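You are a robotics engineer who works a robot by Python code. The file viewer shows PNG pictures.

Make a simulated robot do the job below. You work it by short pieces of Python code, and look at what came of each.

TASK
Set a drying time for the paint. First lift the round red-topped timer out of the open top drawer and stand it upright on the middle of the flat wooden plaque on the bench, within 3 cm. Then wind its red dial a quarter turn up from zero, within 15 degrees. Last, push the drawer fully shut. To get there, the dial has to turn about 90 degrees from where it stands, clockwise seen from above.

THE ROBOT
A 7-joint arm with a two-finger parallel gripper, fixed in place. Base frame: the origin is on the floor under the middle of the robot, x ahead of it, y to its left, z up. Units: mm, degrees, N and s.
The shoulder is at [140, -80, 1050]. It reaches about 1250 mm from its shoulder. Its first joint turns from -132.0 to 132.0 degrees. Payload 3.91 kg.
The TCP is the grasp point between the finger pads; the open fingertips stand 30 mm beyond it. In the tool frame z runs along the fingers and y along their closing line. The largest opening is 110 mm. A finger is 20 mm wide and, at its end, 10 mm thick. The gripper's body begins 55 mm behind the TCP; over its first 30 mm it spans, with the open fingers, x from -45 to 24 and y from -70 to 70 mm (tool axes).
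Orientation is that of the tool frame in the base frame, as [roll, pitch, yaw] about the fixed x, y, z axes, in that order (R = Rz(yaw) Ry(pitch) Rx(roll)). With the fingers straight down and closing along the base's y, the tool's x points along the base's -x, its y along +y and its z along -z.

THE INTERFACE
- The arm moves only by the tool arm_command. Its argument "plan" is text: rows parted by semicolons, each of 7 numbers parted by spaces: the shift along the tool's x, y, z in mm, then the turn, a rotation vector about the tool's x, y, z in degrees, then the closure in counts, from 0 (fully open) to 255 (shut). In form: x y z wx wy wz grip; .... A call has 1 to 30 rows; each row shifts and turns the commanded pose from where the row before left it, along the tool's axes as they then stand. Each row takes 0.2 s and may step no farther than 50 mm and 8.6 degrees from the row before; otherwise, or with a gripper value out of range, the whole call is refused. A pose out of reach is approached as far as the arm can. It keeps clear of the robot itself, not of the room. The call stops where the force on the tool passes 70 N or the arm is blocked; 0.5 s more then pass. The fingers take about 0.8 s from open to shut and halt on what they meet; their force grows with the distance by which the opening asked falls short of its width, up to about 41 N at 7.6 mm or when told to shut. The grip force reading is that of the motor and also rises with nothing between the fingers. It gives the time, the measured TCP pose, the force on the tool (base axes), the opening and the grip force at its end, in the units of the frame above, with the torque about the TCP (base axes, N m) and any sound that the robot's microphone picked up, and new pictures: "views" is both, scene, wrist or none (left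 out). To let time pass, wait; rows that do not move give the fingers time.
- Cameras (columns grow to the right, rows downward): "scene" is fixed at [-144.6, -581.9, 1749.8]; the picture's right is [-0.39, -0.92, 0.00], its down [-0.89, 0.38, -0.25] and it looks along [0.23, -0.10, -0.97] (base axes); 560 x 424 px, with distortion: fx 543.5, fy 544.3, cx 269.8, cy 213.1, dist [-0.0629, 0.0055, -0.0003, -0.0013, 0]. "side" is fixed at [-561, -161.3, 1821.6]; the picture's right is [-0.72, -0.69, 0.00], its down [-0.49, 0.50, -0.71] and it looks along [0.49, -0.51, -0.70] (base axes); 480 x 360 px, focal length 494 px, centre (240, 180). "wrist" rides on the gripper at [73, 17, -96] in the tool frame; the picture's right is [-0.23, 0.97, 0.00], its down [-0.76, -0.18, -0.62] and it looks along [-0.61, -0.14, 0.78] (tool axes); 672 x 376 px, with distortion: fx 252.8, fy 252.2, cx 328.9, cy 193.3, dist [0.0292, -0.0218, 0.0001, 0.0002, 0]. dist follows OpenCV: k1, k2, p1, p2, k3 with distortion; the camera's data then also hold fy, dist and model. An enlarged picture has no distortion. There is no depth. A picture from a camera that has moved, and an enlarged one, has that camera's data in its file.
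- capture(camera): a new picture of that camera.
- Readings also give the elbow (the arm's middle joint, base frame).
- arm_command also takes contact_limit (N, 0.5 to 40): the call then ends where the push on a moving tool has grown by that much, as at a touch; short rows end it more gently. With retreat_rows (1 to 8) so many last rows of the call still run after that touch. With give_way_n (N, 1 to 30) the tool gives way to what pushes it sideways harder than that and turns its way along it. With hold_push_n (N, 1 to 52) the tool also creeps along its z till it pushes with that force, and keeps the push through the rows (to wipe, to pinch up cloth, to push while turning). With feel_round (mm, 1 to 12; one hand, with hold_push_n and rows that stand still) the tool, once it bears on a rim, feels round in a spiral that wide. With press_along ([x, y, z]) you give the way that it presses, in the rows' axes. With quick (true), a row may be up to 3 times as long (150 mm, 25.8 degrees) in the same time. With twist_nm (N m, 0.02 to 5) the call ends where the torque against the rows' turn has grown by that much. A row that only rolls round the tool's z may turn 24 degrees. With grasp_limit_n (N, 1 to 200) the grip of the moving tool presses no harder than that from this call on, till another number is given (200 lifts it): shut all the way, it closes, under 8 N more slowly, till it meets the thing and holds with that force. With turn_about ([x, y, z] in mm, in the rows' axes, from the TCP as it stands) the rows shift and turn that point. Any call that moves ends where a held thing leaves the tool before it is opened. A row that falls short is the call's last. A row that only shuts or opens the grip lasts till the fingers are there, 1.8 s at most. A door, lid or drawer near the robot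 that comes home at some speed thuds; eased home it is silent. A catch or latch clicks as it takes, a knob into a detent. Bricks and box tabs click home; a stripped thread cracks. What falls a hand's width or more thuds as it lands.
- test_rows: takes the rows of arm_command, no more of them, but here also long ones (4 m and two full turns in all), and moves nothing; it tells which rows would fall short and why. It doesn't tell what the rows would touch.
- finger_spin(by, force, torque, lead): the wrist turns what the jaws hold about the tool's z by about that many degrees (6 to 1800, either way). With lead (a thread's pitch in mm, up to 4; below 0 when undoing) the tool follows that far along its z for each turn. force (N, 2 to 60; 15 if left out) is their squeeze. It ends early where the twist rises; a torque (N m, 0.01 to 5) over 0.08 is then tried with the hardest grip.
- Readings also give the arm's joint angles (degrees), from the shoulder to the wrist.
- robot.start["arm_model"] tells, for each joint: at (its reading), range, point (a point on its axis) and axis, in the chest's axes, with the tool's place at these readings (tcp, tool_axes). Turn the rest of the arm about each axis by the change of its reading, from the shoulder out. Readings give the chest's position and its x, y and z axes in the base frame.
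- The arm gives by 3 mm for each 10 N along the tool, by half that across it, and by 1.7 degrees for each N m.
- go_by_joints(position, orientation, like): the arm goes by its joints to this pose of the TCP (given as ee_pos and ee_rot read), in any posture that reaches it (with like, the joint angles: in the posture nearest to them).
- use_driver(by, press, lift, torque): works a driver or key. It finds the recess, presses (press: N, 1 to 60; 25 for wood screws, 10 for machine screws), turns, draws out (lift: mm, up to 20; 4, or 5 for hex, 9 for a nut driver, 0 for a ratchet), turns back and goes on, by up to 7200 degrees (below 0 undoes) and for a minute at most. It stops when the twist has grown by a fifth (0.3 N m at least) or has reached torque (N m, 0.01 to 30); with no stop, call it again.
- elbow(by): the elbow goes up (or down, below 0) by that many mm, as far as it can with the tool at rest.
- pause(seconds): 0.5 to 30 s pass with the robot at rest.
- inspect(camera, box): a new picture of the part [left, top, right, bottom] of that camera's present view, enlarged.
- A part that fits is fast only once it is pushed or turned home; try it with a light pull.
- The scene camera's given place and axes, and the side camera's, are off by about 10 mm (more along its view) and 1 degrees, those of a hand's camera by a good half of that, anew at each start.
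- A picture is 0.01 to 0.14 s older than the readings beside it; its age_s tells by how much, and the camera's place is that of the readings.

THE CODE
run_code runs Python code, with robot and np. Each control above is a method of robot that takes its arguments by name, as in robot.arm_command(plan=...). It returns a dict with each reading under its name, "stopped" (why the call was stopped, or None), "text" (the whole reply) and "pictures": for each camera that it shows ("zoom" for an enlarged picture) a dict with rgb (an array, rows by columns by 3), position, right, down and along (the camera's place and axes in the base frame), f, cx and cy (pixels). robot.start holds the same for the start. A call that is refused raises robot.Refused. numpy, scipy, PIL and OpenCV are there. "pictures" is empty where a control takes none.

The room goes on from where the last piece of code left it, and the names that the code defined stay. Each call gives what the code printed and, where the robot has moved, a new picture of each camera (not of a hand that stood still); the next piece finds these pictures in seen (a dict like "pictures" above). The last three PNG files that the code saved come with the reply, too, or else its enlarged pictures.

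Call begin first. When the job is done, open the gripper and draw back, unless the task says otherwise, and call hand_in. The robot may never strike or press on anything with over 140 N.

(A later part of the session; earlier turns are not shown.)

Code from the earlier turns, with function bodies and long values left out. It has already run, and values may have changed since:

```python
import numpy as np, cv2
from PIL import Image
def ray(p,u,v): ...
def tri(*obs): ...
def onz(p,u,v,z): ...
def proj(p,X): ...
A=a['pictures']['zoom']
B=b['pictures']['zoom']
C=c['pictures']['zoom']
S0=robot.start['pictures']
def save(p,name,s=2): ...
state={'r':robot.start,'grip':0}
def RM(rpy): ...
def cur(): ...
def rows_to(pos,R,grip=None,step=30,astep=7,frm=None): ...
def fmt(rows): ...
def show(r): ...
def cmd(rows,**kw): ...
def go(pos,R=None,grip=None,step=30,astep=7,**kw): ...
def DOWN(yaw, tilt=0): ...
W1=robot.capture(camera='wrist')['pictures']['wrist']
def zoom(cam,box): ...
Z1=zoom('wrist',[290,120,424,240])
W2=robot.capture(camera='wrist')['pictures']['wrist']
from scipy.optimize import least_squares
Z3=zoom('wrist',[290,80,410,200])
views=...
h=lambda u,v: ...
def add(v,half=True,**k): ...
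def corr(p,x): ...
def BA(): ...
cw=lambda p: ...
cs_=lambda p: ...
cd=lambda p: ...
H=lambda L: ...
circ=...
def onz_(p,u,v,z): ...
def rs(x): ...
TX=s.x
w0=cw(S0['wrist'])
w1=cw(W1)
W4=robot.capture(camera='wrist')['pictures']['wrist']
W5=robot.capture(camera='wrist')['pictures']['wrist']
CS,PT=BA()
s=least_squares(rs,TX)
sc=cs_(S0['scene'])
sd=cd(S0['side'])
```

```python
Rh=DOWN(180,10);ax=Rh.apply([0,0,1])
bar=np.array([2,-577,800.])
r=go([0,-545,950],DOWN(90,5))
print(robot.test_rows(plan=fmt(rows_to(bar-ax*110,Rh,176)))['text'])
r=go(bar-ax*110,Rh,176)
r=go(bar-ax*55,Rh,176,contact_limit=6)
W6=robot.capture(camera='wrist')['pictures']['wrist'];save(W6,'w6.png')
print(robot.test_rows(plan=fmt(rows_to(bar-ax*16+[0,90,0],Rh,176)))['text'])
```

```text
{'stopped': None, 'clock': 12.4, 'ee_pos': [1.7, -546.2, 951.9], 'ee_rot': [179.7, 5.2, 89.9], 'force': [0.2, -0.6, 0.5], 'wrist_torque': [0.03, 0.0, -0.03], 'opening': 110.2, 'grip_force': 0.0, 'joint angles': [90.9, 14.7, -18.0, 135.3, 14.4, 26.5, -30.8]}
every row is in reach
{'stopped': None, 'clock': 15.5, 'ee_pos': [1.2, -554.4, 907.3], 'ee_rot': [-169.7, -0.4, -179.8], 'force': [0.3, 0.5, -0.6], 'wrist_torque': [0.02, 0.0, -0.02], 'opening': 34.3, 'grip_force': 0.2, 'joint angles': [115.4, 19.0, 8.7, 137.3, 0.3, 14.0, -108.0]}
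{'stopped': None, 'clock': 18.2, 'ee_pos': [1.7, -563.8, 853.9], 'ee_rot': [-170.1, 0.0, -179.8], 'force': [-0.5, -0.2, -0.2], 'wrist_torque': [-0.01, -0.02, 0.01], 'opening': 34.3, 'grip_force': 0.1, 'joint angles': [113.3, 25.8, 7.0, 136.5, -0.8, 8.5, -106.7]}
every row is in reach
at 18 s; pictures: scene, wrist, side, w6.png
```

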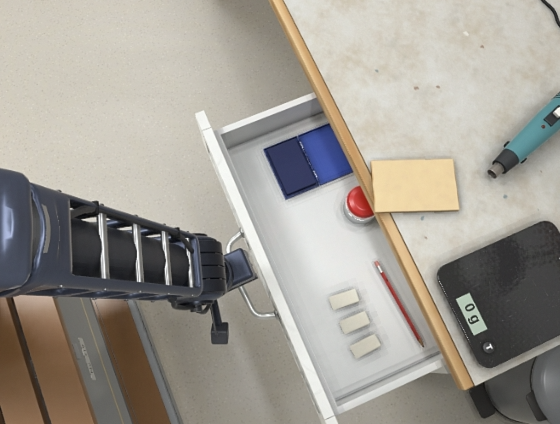

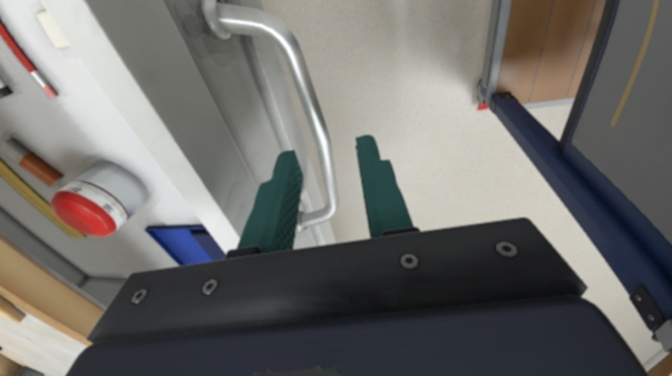

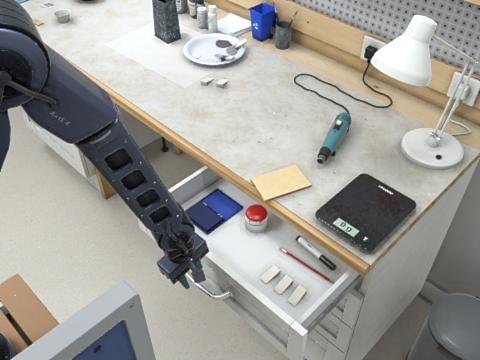

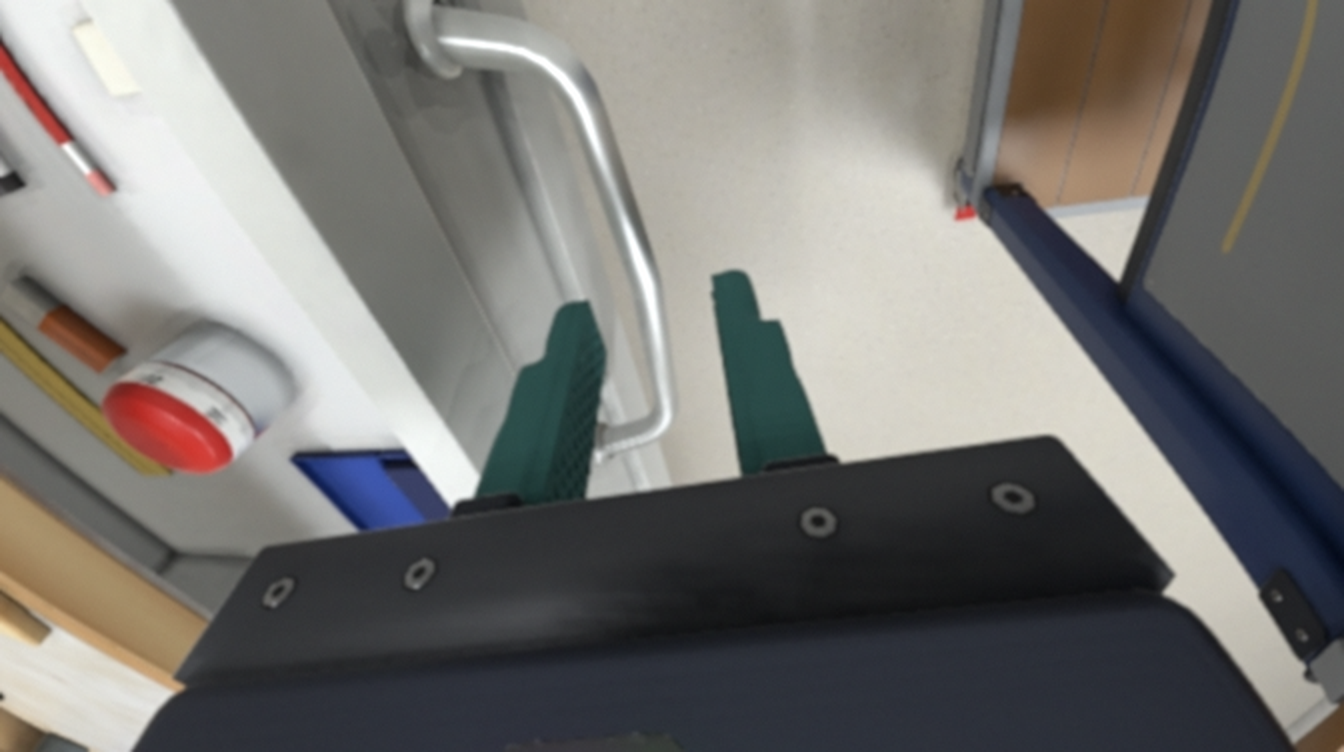

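```python
print(proj(cw(W6),bar)*2, onz(cw(W6),*h(646,275),800))
r=go(bar-ax*15+[0,1,0],Rh,176,contact_limit=6)
if not r['stopped']:
    r=cmd([[0,0,0,0,0,0,255]],grasp_limit_n=25)
    r=robot.pause(seconds=0.6);state['r']=r;show(r)
```

```text
[[645.56951341 280.94148398]] [-3.000e-01 -5.764e+02  8.000e+02]
{'stopped': None, 'clock': 20.5, 'ee_pos': [1.5, -575.6, 815.8], 'ee_rot': [-170.2, 0.0, 179.7], 'force': [-0.9, -1.2, 0.4], 'wrist_torque': [0.03, 0.0, 0.01], 'opening': 34.3, 'grip_force': 0.0, 'joint angles': [111.7, 31.0, 5.6, 135.1, -1.2, 4.6, -105.6]}
{'stopped': None, 'clock': 22.0, 'ee_pos': [1.5, -576.1, 815.6], 'ee_rot': [-170.2, -0.1, 180.0], 'force': [-0.9, -2.6, 0.6], 'wrist_torque': [-0.04, 0.03, 0.18], 'opening': 12.0, 'grip_force': 25.0, 'joint angles': [111.7, 31.0, 5.6, 135.0, -1.4, 4.6, -105.7]}
{'stopped': None, 'clock': 22.6, 'ee_pos': [1.5, -576.1, 815.5], 'ee_rot': [-170.1, -0.1, -179.9], 'force': [-0.3, -2.4, 2.4], 'wrist_torque': [-0.04, 0.05, 0.21], 'opening': 12.0, 'grip_force': 24.4, 'joint angles': [111.7, 31.0, 5.6, 135.1, -1.5, 4.6, -105.7]}
at 23 s; pictures: scene, wrist, side
```

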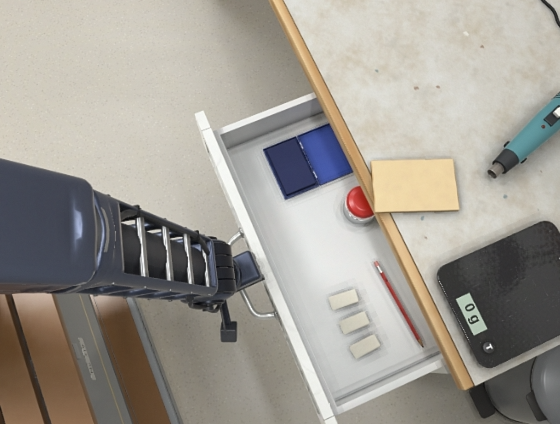

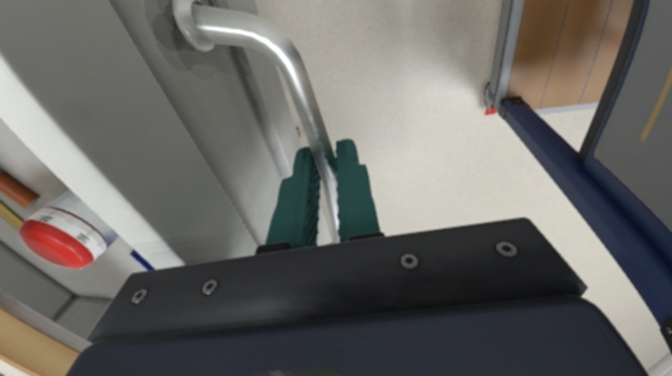

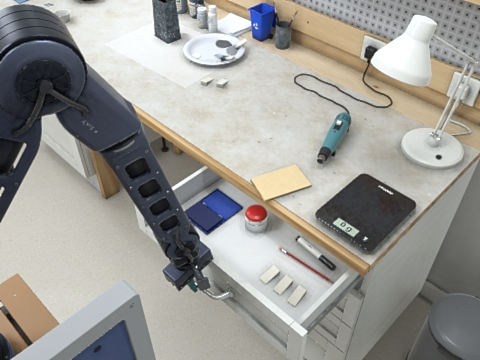

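```python
p,R=cur()
r=go(p+[0,30,0],R,255,step=5,contact_limit=18)
```

```text
{'stopped': None, 'clock': 24.3, 'ee_pos': [2.9, -551.8, 815.1], 'ee_rot': [-169.9, -0.2, -179.7], 'force': [-0.5, -4.5, 0.6], 'wrist_torque': [-0.21, 0.09, 0.23], 'opening': 12.0, 'grip_force': 25.1, 'joint angles': [113.0, 30.1, 6.1, 138.1, -2.2, 2.4, -106.0]}
at 24 s; pictures: scene, wrist, side
```

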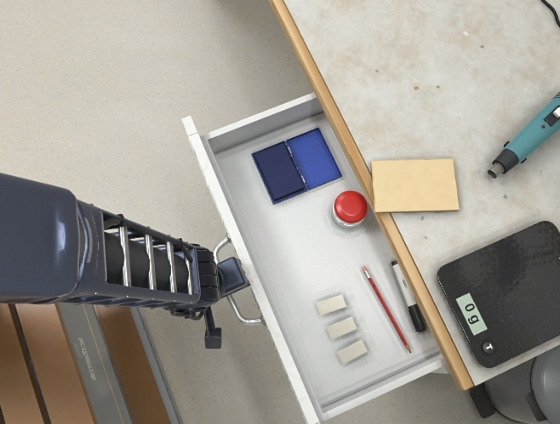

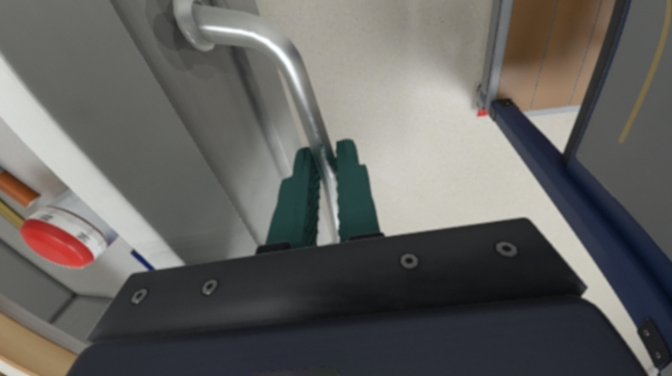

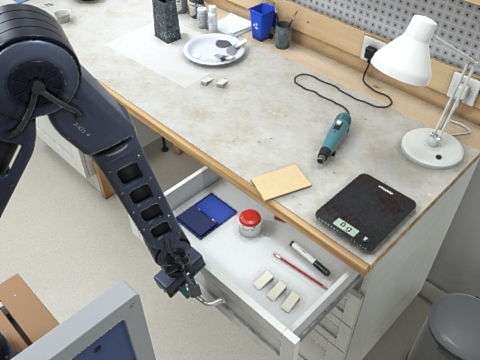

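```python
p,R=cur()
r=go(p+[0,60,0],R,255,step=5,contact_limit=12)
```

```text
{'stopped': None, 'clock': 27.3, 'ee_pos': [2.9, -489.2, 814.5], 'ee_rot': [-169.9, -0.3, -179.8], 'force': [-5.9, -5.9, 0.6], 'wrist_torque': [0.01, 0.04, 0.24], 'opening': 12.0, 'grip_force': 24.3, 'joint angles': [116.2, 28.0, 6.6, 145.0, -4.4, -2.5, -106.4]}
at 27 s; pictures: scene, wrist, side
```

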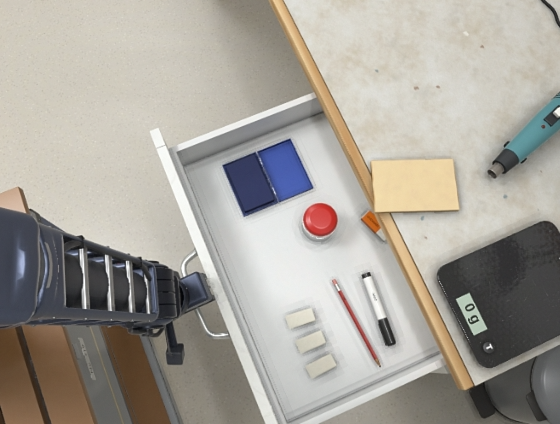

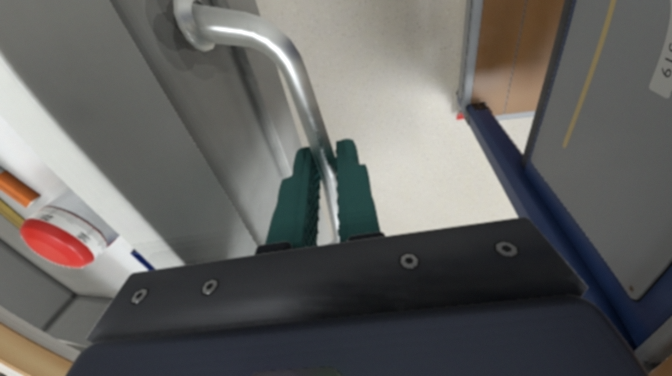

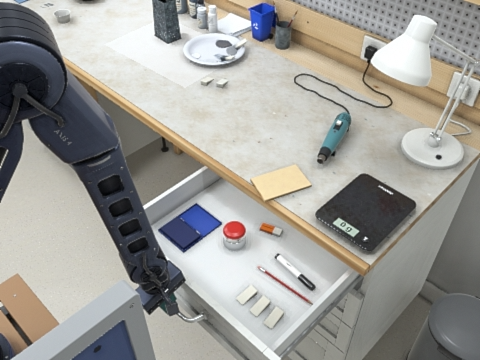

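```python
r=cmd([[0,0,0,0,0,0,180]])
p,R=cur()
r=go(p+[0,0,45],DOWN(180,4),step=10,contact_limit=8)
if not r['stopped']:
    r=go([3,-495,940],DOWN(180,0),step=20)
    r=go([45,-680,960],DOWN(90,0),grip=0)
    W7=robot.capture(camera='wrist')['pictures']['wrist']
    Z7=zoom('wrist',[280,60,420,190]);save(Z7,'z7.png',2)
```

```text
{'stopped': None, 'clock': 28.5, 'ee_pos': [2.6, -489.5, 814.3], 'ee_rot': [-169.9, -0.4, -179.8], 'force': [-0.4, 0.4, -0.5], 'wrist_torque': [-0.03, -0.01, 0.02], 'opening': 32.0, 'grip_force': 0.1, 'joint angles': [116.1, 28.1, 6.5, 145.0, -4.5, -2.4, -106.4]}
{'stopped': None, 'clock': 30.9, 'ee_pos': [2.3, -488.4, 859.2], 'ee_rot': [-176.2, 0.2, 179.7], 'force': [-0.1, -0.7, -0.4], 'wrist_torque': [0.01, 0.01, 0.0], 'opening': 32.0, 'grip_force': 0.0, 'joint angles': [115.2, 22.2, 6.4, 142.7, -4.5, 11.7, -104.6]}
{'stopped': None, 'clock': 32.5, 'ee_pos': [2.4, -493.9, 941.1], 'ee_rot': [-179.9, 0.2, 179.7], 'force': [-0.4, 0.3, 0.0], 'wrist_torque': [0.0, 0.01, 0.01], 'opening': 32.0, 'grip_force': 0.1, 'joint angles': [113.6, 13.0, 5.4, 139.3, -1.8, 27.8, -106.4]}
{'stopped': None, 'clock': 35.7, 'ee_pos': [45.2, -679.8, 959.9], 'ee_rot': [179.9, -0.1, 90.0], 'force': [0.1, 0.3, 0.1], 'wrist_torque': [0.02, -0.01, 0.02], 'opening': 109.9, 'grip_force': 0.0, 'joint angles': [86.8, 24.6, -14.6, 117.2, 9.8, 39.4, -17.9]}
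at 36 s; pictures: scene, wrist, side, z7.png
```

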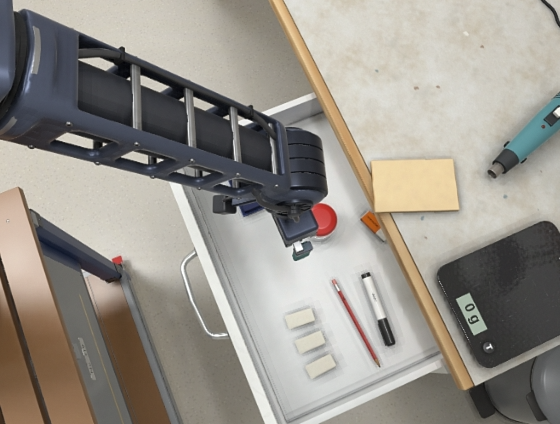

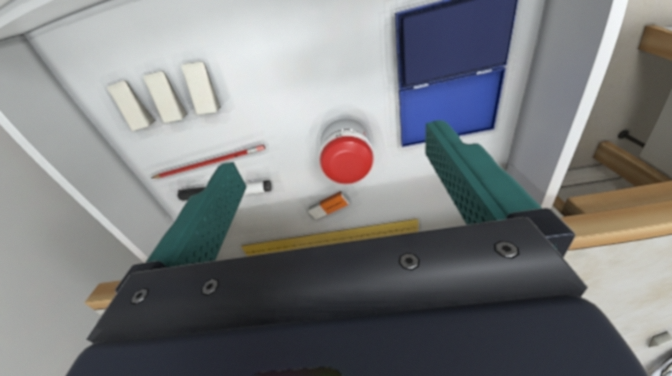

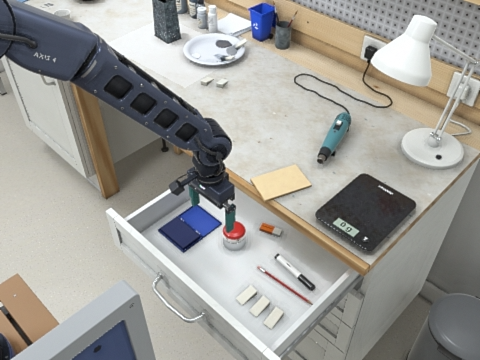

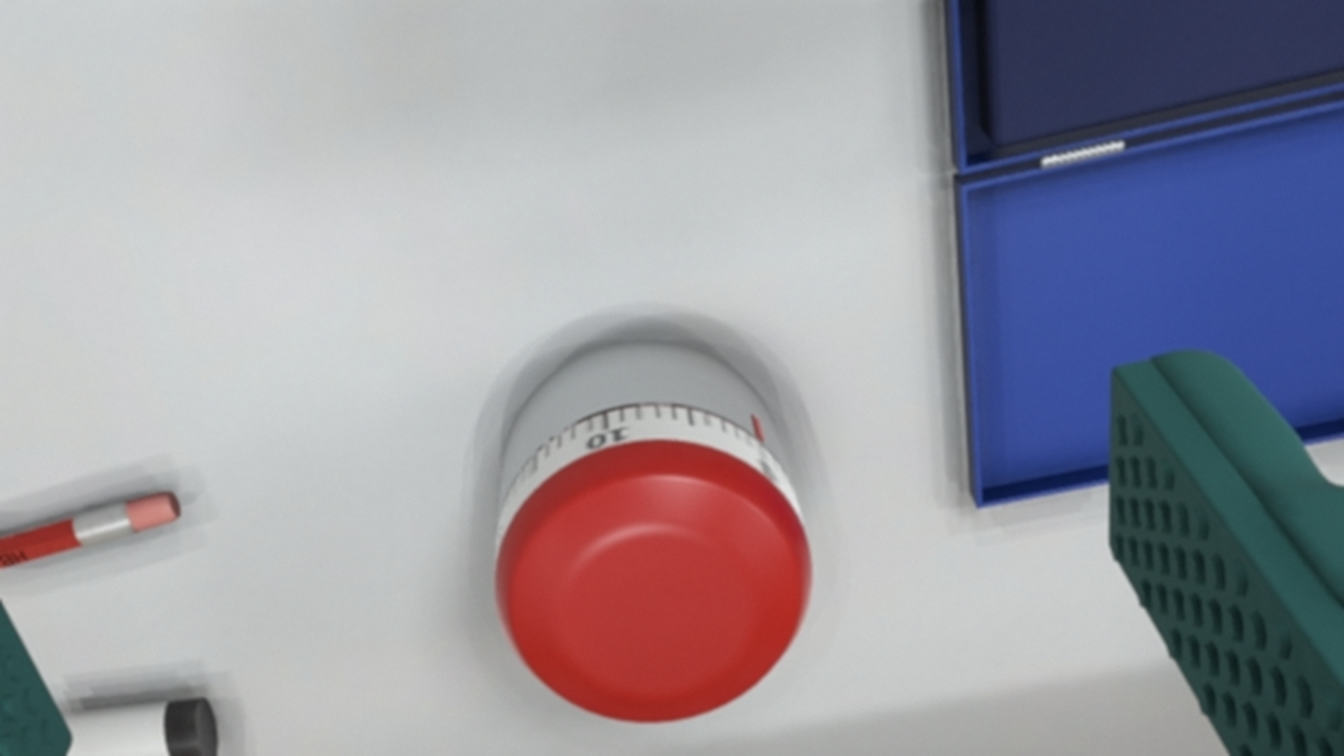

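```python
circ2=[(cw(Z7),0,H([(520,410),(570,360),(640,339),(700,348),(750,378)])),
(cw(Z7),1,H([(515,478),(560,428),(610,407),(660,402),(715,412),(762,441)])),
(cw(Z7),2,H([(510,530),(550,478),(600,449),(660,439),(720,448),(770,482),(800,520)]))]
def rs2(x): return [np.linalg.norm(onz_(p,*uv,TX[3+k])[:2]-x[:2])-x[2] for p,k,L in circ2 for uv in L]
circ=[(cw(Z3),0,H([(495,215),(530,165),(580,133),(650,118),(720,132)])),
(cw(Z3),1,H([(497,350),(540,292),(600,255),(670,241),(740,253),(790,280)])),
(cw(Z3),2,H([(505,410),(550,352),(620,318),(700,306),(770,322),(815,360)])),
(cw(Z1),1,[(268,148),(290,117),(325,104),(360,112),(378,124)]),(cw(Z1),2,[(270,160),(295,132),(330,123),(365,130),(388,150)]),
(cw(C),1,[(280,143),(310,141),(345,154),(375,183),(392,220)]),(cw(C),2,[(270,152),(300,153),(335,170),(365,200),(379,235)]),
(cd(B),1,[(122,277),(140,296),(165,302),(190,297),(208,280)]),(cd(B),2,[(122,258),(138,279),(165,288),(192,281),(209,262)]),(cd(B),0,[(124,311),(140,326),(165,333),(190,328),(207,312)]),
(cs_(A),1,[(97,265),(120,292),(155,303),(185,298)]),(cs_(A),2,[(100,245),(120,280),(160,295),(195,287)])]
TX=least_squares(rs,TX).x;print(TX.round(1))
s=least_squares(rs2,[47,-754,31]);print(s.x.round(1),s.fun.round(1))
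T0=s.x[:2]
r=go([T0[0],T0[1],880],DOWN(90,0),grip=30)
Z8=zoom('wrist',[230,30,450,210]);save(Z8,'z8.png',2)
def overlay(p,c,rad,zs,name,s=2):
    im=cv2.resize(np.ascontiguousarray(p['rgb']),None,fx=s,fy=s,interpolation=cv2.INTER_CUBIC)
    for z in zs:
        t=np.radians(np.arange(0,360,6));P=np.c_[c[0]+rad*np.cos(t),c[1]+rad*np.sin(t),np.full(len(t),z)]
        for u,v in (proj(p,P)+.5)*s-.5: cv2.circle(im,(int(round(u)),int(round(v))),1,(0,255,0),-1)
    Image.fromarray(im).save(name)
overlay(cw(Z8),T0,31,TX[3:],'z8.png')
```

```text
[  47.8 -842.3   31.   762.2  794.8  810.5]
[  48.7 -756.1   30.5] [-0.2 -0.4 -0.5 -0.4  0.3  0.4  0.7  0.3  0.1  0.2  0.2 -0.3 -0.2  0.
 -0.1  0.2 -0.4 -0. ]
{'stopped': None, 'clock': 37.5, 'ee_pos': [49.7, -757.7, 882.2], 'ee_rot': [-179.9, -0.2, 90.0], 'force': [-0.3, -0.3, 1.0], 'wrist_torque': [0.0, 0.01, -0.04], 'opening': 97.0, 'grip_force': 0.1, 'joint angles': [87.7, 36.5, -12.8, 107.8, 12.6, 37.3, -18.2]}
at 38 s; pictures: scene, wrist, side, z8.png
```

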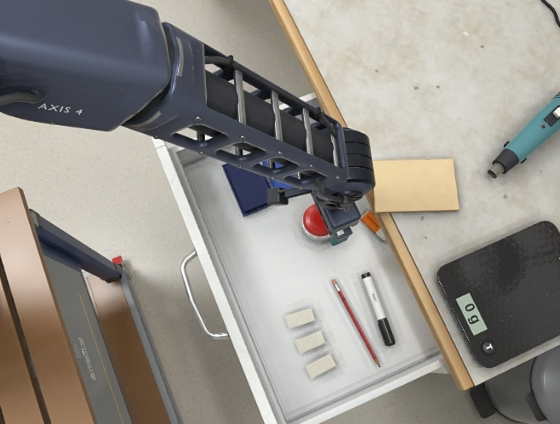

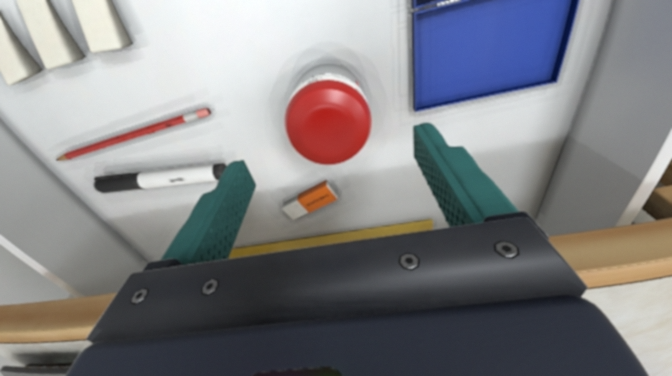

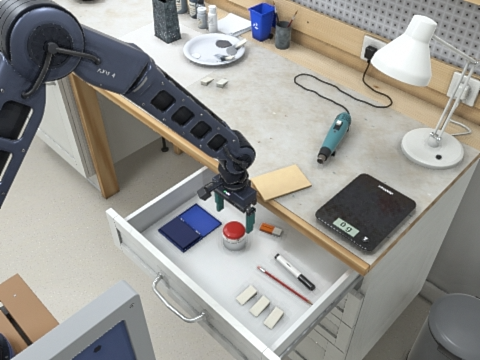

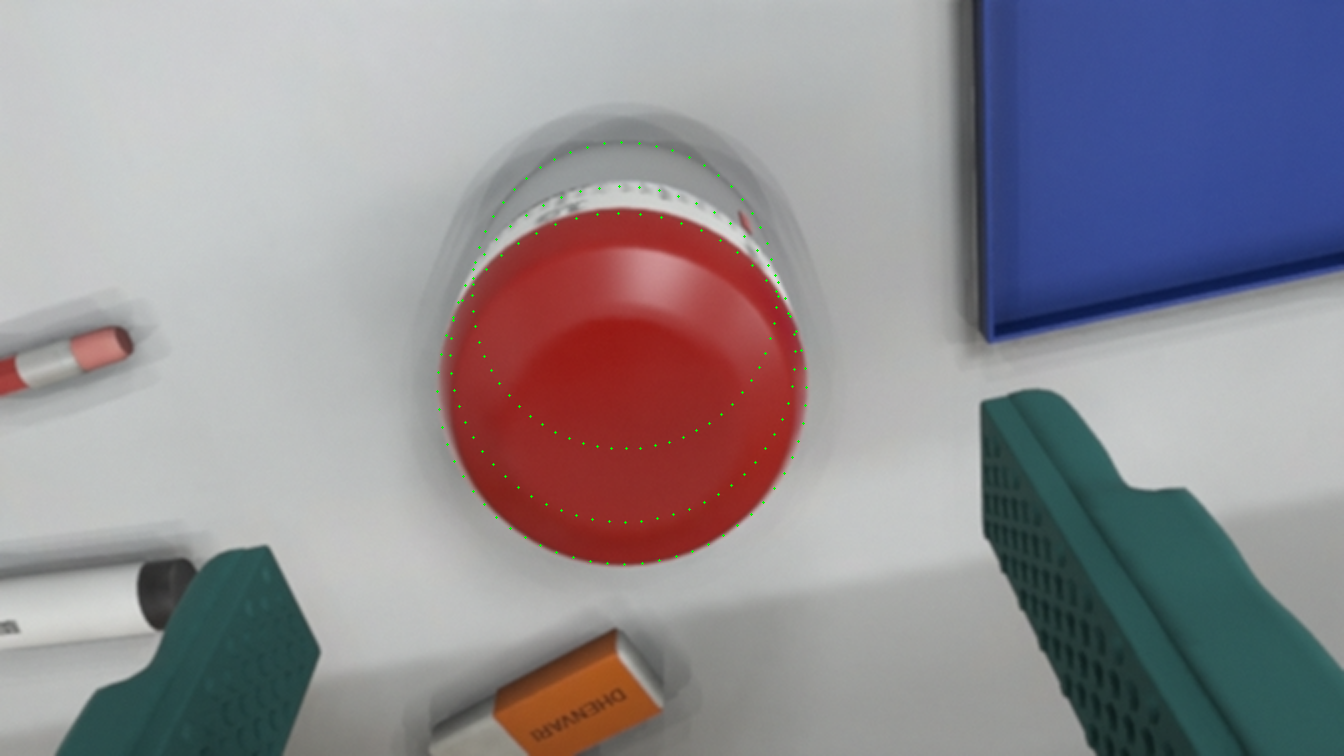

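```python
r=go([48.7,-755.5,840],DOWN(90,0),grip=50,step=15)
r=go([48.7,-755.5,801],DOWN(90,0),grip=50,step=8,contact_limit=5)
if not r['stopped']:
    r=cmd([[0,0,0,0,0,0,255]],grasp_limit_n=22)
    r=robot.pause(seconds=0.6);state['r']=r;show(r)
```

```text
{'stopped': None, 'clock': 39.0, 'ee_pos': [47.8, -755.6, 836.6], 'ee_rot': [-179.9, 0.0, 89.9], 'force': [-0.1, 0.1, -0.3], 'wrist_torque': [0.02, -0.01, 0.01], 'opening': 88.8, 'grip_force': 0.0, 'joint angles': [88.5, 39.8, -11.8, 108.4, 13.8, 33.1, -19.2]}
{'stopped': None, 'clock': 40.9, 'ee_pos': [47.2, -755.7, 803.1], 'ee_rot': [-179.9, 0.0, 89.9], 'force': [-0.5, 0.6, 0.1], 'wrist_torque': [0.0, -0.01, -0.01], 'opening': 88.8, 'grip_force': 0.1, 'joint angles': [89.3, 42.8, -10.9, 108.1, 14.6, 30.3, -20.0]}
{'stopped': None, 'clock': 42.7, 'ee_pos': [46.7, -756.2, 803.2], 'ee_rot': [179.8, 0.2, 90.0], 'force': [0.3, 0.9, 0.0], 'wrist_torque': [0.02, 0.04, -0.01], 'opening': 61.8, 'grip_force': 19.9, 'joint angles': [89.7, 42.8, -10.6, 108.1, 14.8, 30.2, -20.3]}
{'stopped': None, 'clock': 43.3, 'ee_pos': [46.7, -756.2, 803.2], 'ee_rot': [179.8, 0.2, 90.0], 'force': [-0.3, 0.5, 0.3], 'wrist_torque': [0.01, 0.06, 0.01], 'opening': 61.5, 'grip_force': 20.0, 'joint angles': [89.6, 42.8, -10.6, 108.1, 14.8, 30.2, -20.3]}
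at 43 s; pictures: scene, wrist, side
```

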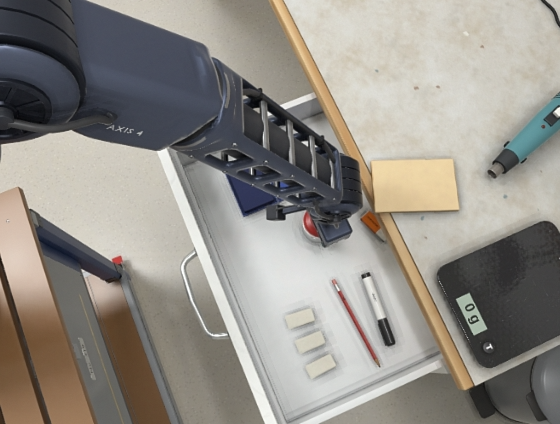

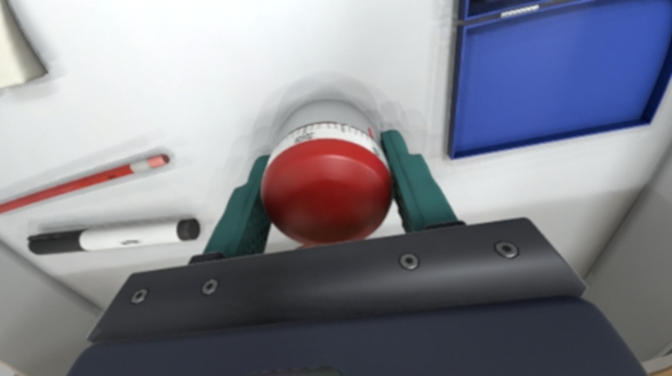

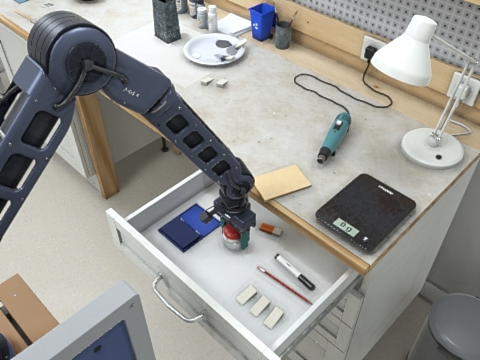

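```python
PC=np.mean([PT[k] for k in ['P1','P2','P3','P4']],0);print(PC)
p,R=cur()
r=go(p+[0,0,25],R,255,step=6)
r=robot.pause(seconds=0.6);state['r']=r;show(r)
r=go([47,-755,1000],DOWN(90),255,step=18)
r=go([PC[0],PC[1],990],DOWN(140),255,step=14,astep=4)
r=robot.pause(seconds=0.6);state['r']=r;show(r)
W9=robot.capture(camera='wrist')['pictures']['wrist'];save(W9,'w9.png')
Z9=zoom('side',[220,120,340,220]);save(Z9,'z9.png',2)
```

```text
[  20.95  -905.575  905.075]
{'stopped': None, 'clock': 44.9, 'ee_pos': [46.9, -754.7, 826.4], 'ee_rot': [179.7, 0.2, 90.0], 'force': [-0.1, -0.2, -0.9], 'wrist_torque': [0.02, -0.02, -0.01], 'opening': 61.5, 'grip_force': 19.4, 'joint angles': [89.2, 40.7, -11.2, 108.5, 14.4, 31.9, -19.9]}
{'stopped': None, 'clock': 45.5, 'ee_pos': [46.9, -754.9, 826.6], 'ee_rot': [179.7, 0.2, 90.0], 'force': [-0.7, 1.6, -0.9], 'wrist_torque': [-0.01, 0.01, -0.04], 'opening': 61.5, 'grip_force': 19.6, 'joint angles': [89.1, 40.7, -11.2, 108.5, 14.4, 32.0, -19.9]}
{'stopped': None, 'clock': 48.0, 'ee_pos': [50.6, -755.0, 1001.4], 'ee_rot': [-179.9, 0.1, 90.0], 'force': [-0.3, 0.2, -1.9], 'wrist_torque': [0.01, -0.02, -0.03], 'opening': 61.5, 'grip_force': 19.8, 'joint angles': [84.8, 27.5, -16.2, 106.0, 9.9, 47.6, -15.9]}
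{'stopped': None, 'clock': 51.2, 'ee_pos': [19.9, -905.1, 988.9], 'ee_rot': [180.0, -0.1, 140.3], 'force': [-0.2, -0.1, -1.8], 'wrist_torque': [-0.02, -0.01, 0.02], 'opening': 61.5, 'grip_force': 19.4, 'joint angles': [96.3, 41.4, -3.1, 81.4, 2.4, 57.4, -60.2]}
{'stopped': None, 'clock': 51.8, 'ee_pos': [19.9, -905.3, 989.1], 'ee_rot': [180.0, -0.1, 140.2], 'force': [-0.1, -0.3, -1.7], 'wrist_torque': [0.01, -0.01, -0.01], 'opening': 61.5, 'grip_force': 20.1, 'joint angles': [96.3, 41.4, -3.1, 81.4, 2.4, 57.4, -60.2]}
at 52 s; pictures: scene, wrist, side, w9.png, z9.png
```

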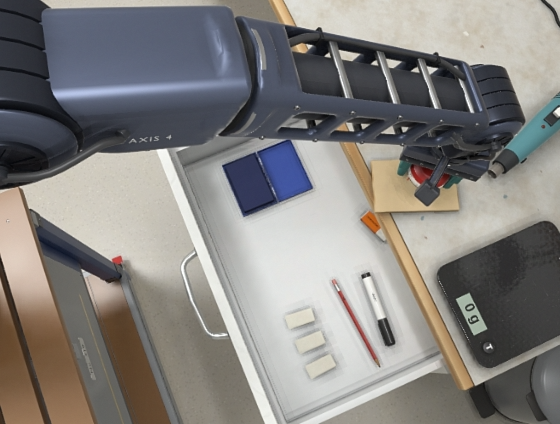

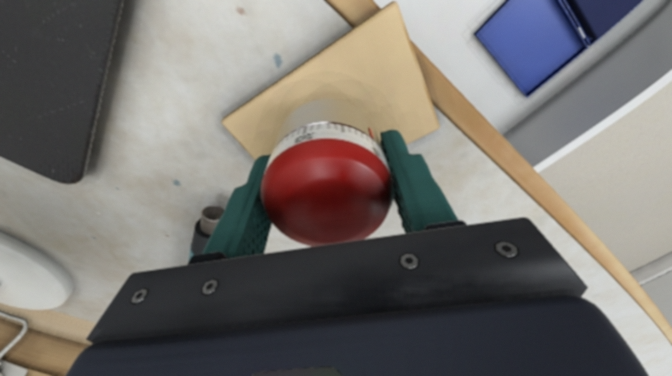

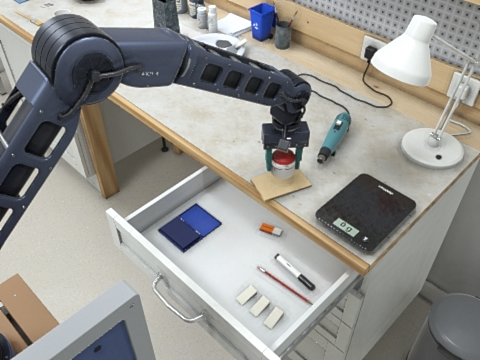

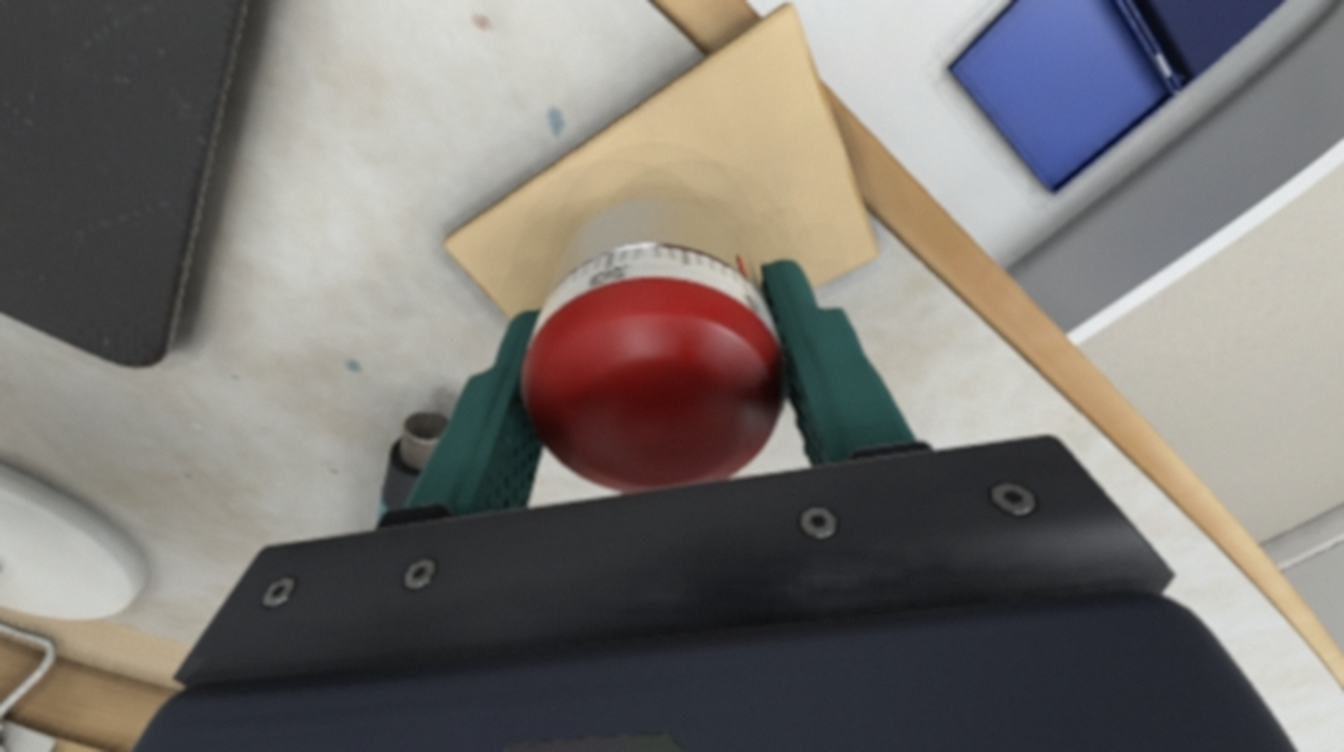

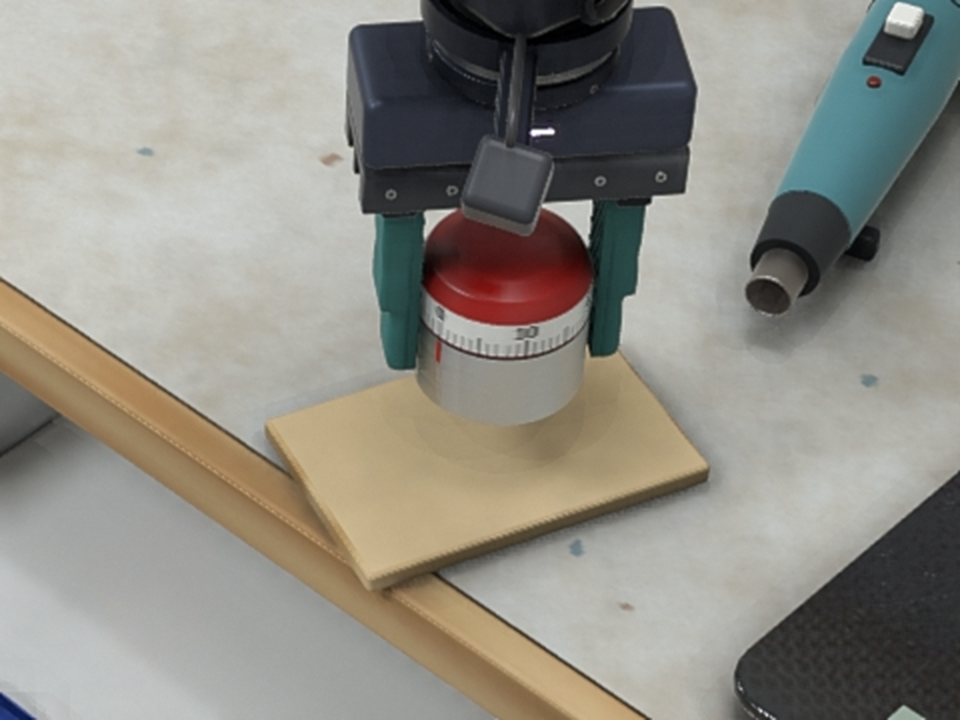

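```python
q=np.array([onz(cw(W9),*h(*uv),905) for uv in [(790,5),(877,255),(446,242)]]);print(q,(q[1]+q[2])/2)
r=go([PC[0],PC[1],958],DOWN(140),255,step=8,contact_limit=4)
if not r['stopped']:
    p,R=cur()
    r=go(p+[0,0,-20],R,255,step=1.5,contact_limit=3)
r=robot.pause(seconds=0.6);state['r']=r;show(r)
Z10=zoom('side',[240,135,330,210]);save(Z10,'z10.png',2)
```

```text
[[   6.4 -825.4  905. ]
 [  88.7 -858.2  905. ]
 [ -44.  -953.1  905. ]] [  22.35 -905.65  905.  ]
{'stopped': None, 'clock': 53.5, 'ee_pos': [20.5, -906.5, 956.9], 'ee_rot': [180.0, -0.1, 140.2], 'force': [-0.9, 0.8, -1.9], 'wrist_torque': [0.02, 0.03, 0.0], 'opening': 61.5, 'grip_force': 19.4, 'joint angles': [96.3, 43.2, -3.1, 82.0, 2.6, 55.1, -60.3]}
{'stopped': "stopped in row 6: the force on the tool changed by as much as was asked; the commanded pose now lies on the row's line, as far along as the tool got", 'clock': 55.3, 'ee_pos': [19.4, -906.2, 951.7], 'ee_rot': [180.0, -0.1, 140.2], 'force': [0.5, -0.4, -1.6], 'wrist_torque': [0.02, 0.0, -0.01], 'opening': 61.5, 'grip_force': 20.1, 'joint angles': [96.3, 43.5, -3.1, 82.3, 2.6, 54.4, -60.3]}
{'stopped': None, 'clock': 55.9, 'ee_pos': [19.4, -906.2, 951.7], 'ee_rot': [180.0, -0.1, 140.2], 'force': [-0.4, 0.0, -1.0], 'wrist_torque': [0.0, 0.03, 0.01], 'opening': 61.5, 'grip_force': 19.7, 'joint angles': [96.3, 43.5, -3.1, 82.2, 2.6, 54.4, -60.3]}
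at 56 s; pictures: scene, wrist, side, z10.png
```

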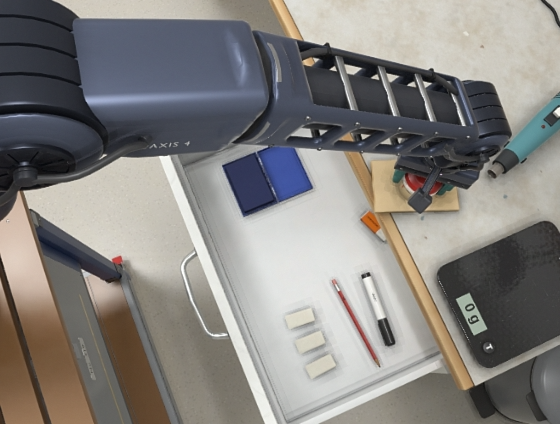

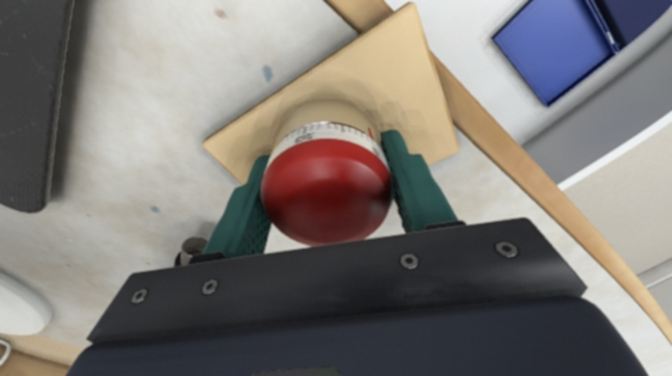

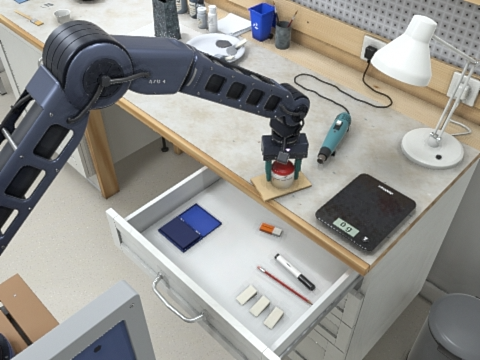

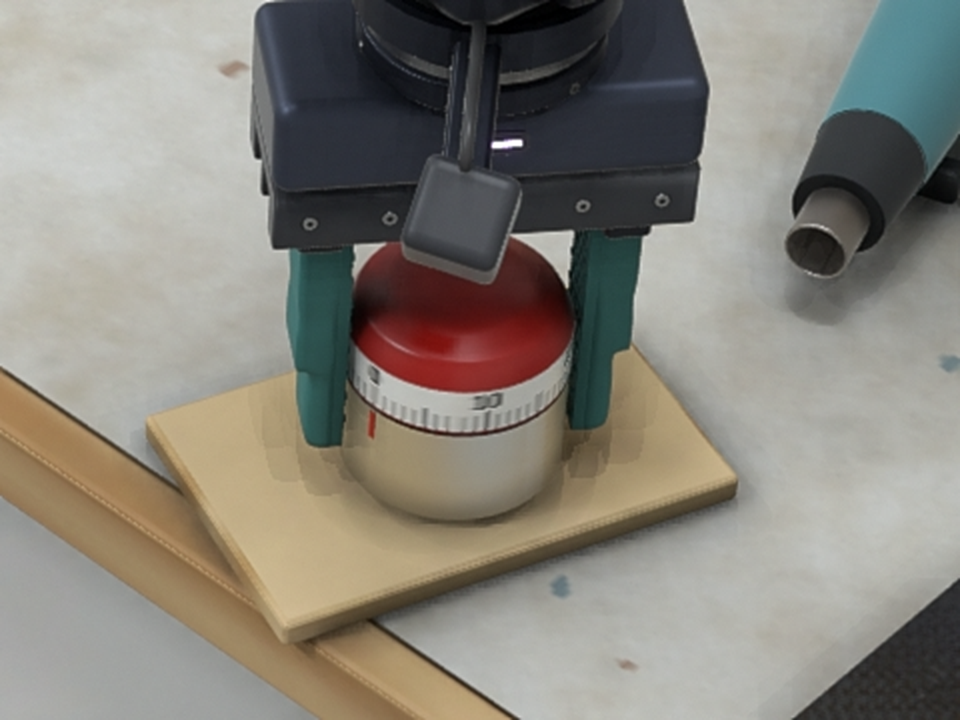

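```python
for i in range(6):
    r=cmd([[0,0,1,0,0,0,255],[0,0,0,0,0,0,255],[0,0,0,0,0,0,255],[0,0,0,0,0,0,255]])
    if r['force'][2]>1.5: break
```

```text
{'stopped': None, 'clock': 56.7, 'ee_pos': [19.6, -906.8, 951.4], 'ee_rot': [-179.9, 0.0, 140.2], 'force': [-1.1, -0.4, 0.0], 'wrist_torque': [-0.04, -0.04, -0.01], 'opening': 61.5, 'grip_force': 20.0, 'joint angles': [96.3, 43.4, -3.1, 82.4, 2.7, 54.2, -60.3]}
{'stopped': None, 'clock': 57.6, 'ee_pos': [19.6, -906.9, 951.4], 'ee_rot': [179.9, 0.0, 140.2], 'force': [0.0, 1.2, 2.7], 'wrist_torque': [-0.04, -0.08, 0.02], 'opening': 61.5, 'grip_force': 20.0, 'joint angles': [96.3, 43.4, -3.1, 82.4, 2.7, 54.3, -60.4]}
at 58 s; pictures: scene, wrist, side
```

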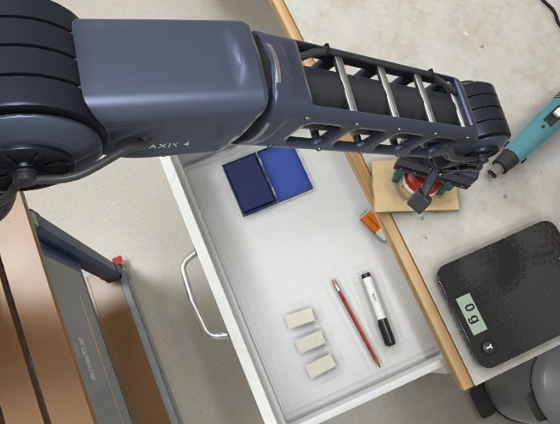

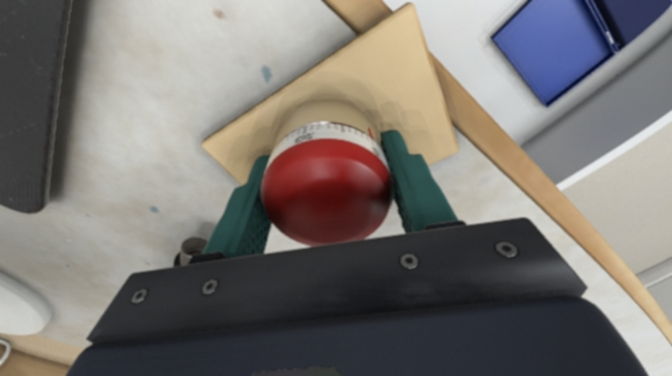

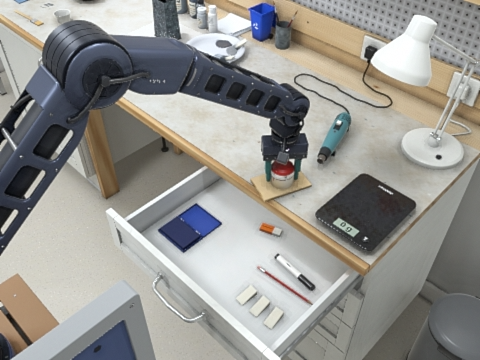

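```python
r=cmd([[0,0,-0.7,0,0,0,255],[0,0,0,0,0,0,70]])
r=cmd([[0,0,0,0,0,0,70]])
p,R=cur()
r=go([p[0],p[1],976.5],DOWN(140),70,step=7)
r=robot.pause(seconds=0.5);state['r']=r;show(r)
Z11=zoom('side',[240,135,330,210]);save(Z11,'z11.png',2)
Z12=zoom('wrist',[220,50,440,230]);save(Z12,'z12.png',2)
dz=148.2
overlay(cw(Z12),p[:2],31,TX[3:]+dz,'z12.png')
```

```text
{'stopped': None, 'clock': 59.1, 'ee_pos': [20.4, -906.7, 950.0], 'ee_rot': [179.9, 0.0, 139.7], 'force': [0.6, 0.4, 0.1], 'wrist_torque': [0.0, -0.02, 0.0], 'opening': 79.4, 'grip_force': 0.1, 'joint angles': [96.3, 43.5, -3.2, 82.4, 2.8, 54.2, -60.0]}
{'stopped': None, 'clock': 59.3, 'ee_pos': [20.4, -906.7, 950.1], 'ee_rot': [179.9, 0.0, 139.7], 'force': [0.2, -0.2, 0.5], 'wrist_torque': [-0.01, 0.02, 0.01], 'opening': 79.4, 'grip_force': 0.0, 'joint angles': [96.3, 43.5, -3.2, 82.4, 2.8, 54.3, -60.0]}
{'stopped': None, 'clock': 60.6, 'ee_pos': [19.6, -906.8, 977.9], 'ee_rot': [179.8, 0.1, 140.2], 'force': [0.0, -0.7, 0.4], 'wrist_torque': [0.0, -0.02, -0.01], 'opening': 79.4, 'grip_force': 0.1, 'joint angles': [96.2, 42.0, -3.2, 81.7, 2.7, 56.4, -60.3]}
{'stopped': None, 'clock': 61.1, 'ee_pos': [19.6, -906.8, 977.8], 'ee_rot': [179.8, 0.1, 140.2], 'force': [0.5, -0.4, 0.2], 'wrist_torque': [-0.04, 0.0, -0.01], 'opening': 79.4, 'grip_force': 0.0, 'joint angles': [96.2, 42.1, -3.2, 81.7, 2.7, 56.4, -60.3]}
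at 61 s; pictures: scene, wrist, side, z11.png, z12.png
```

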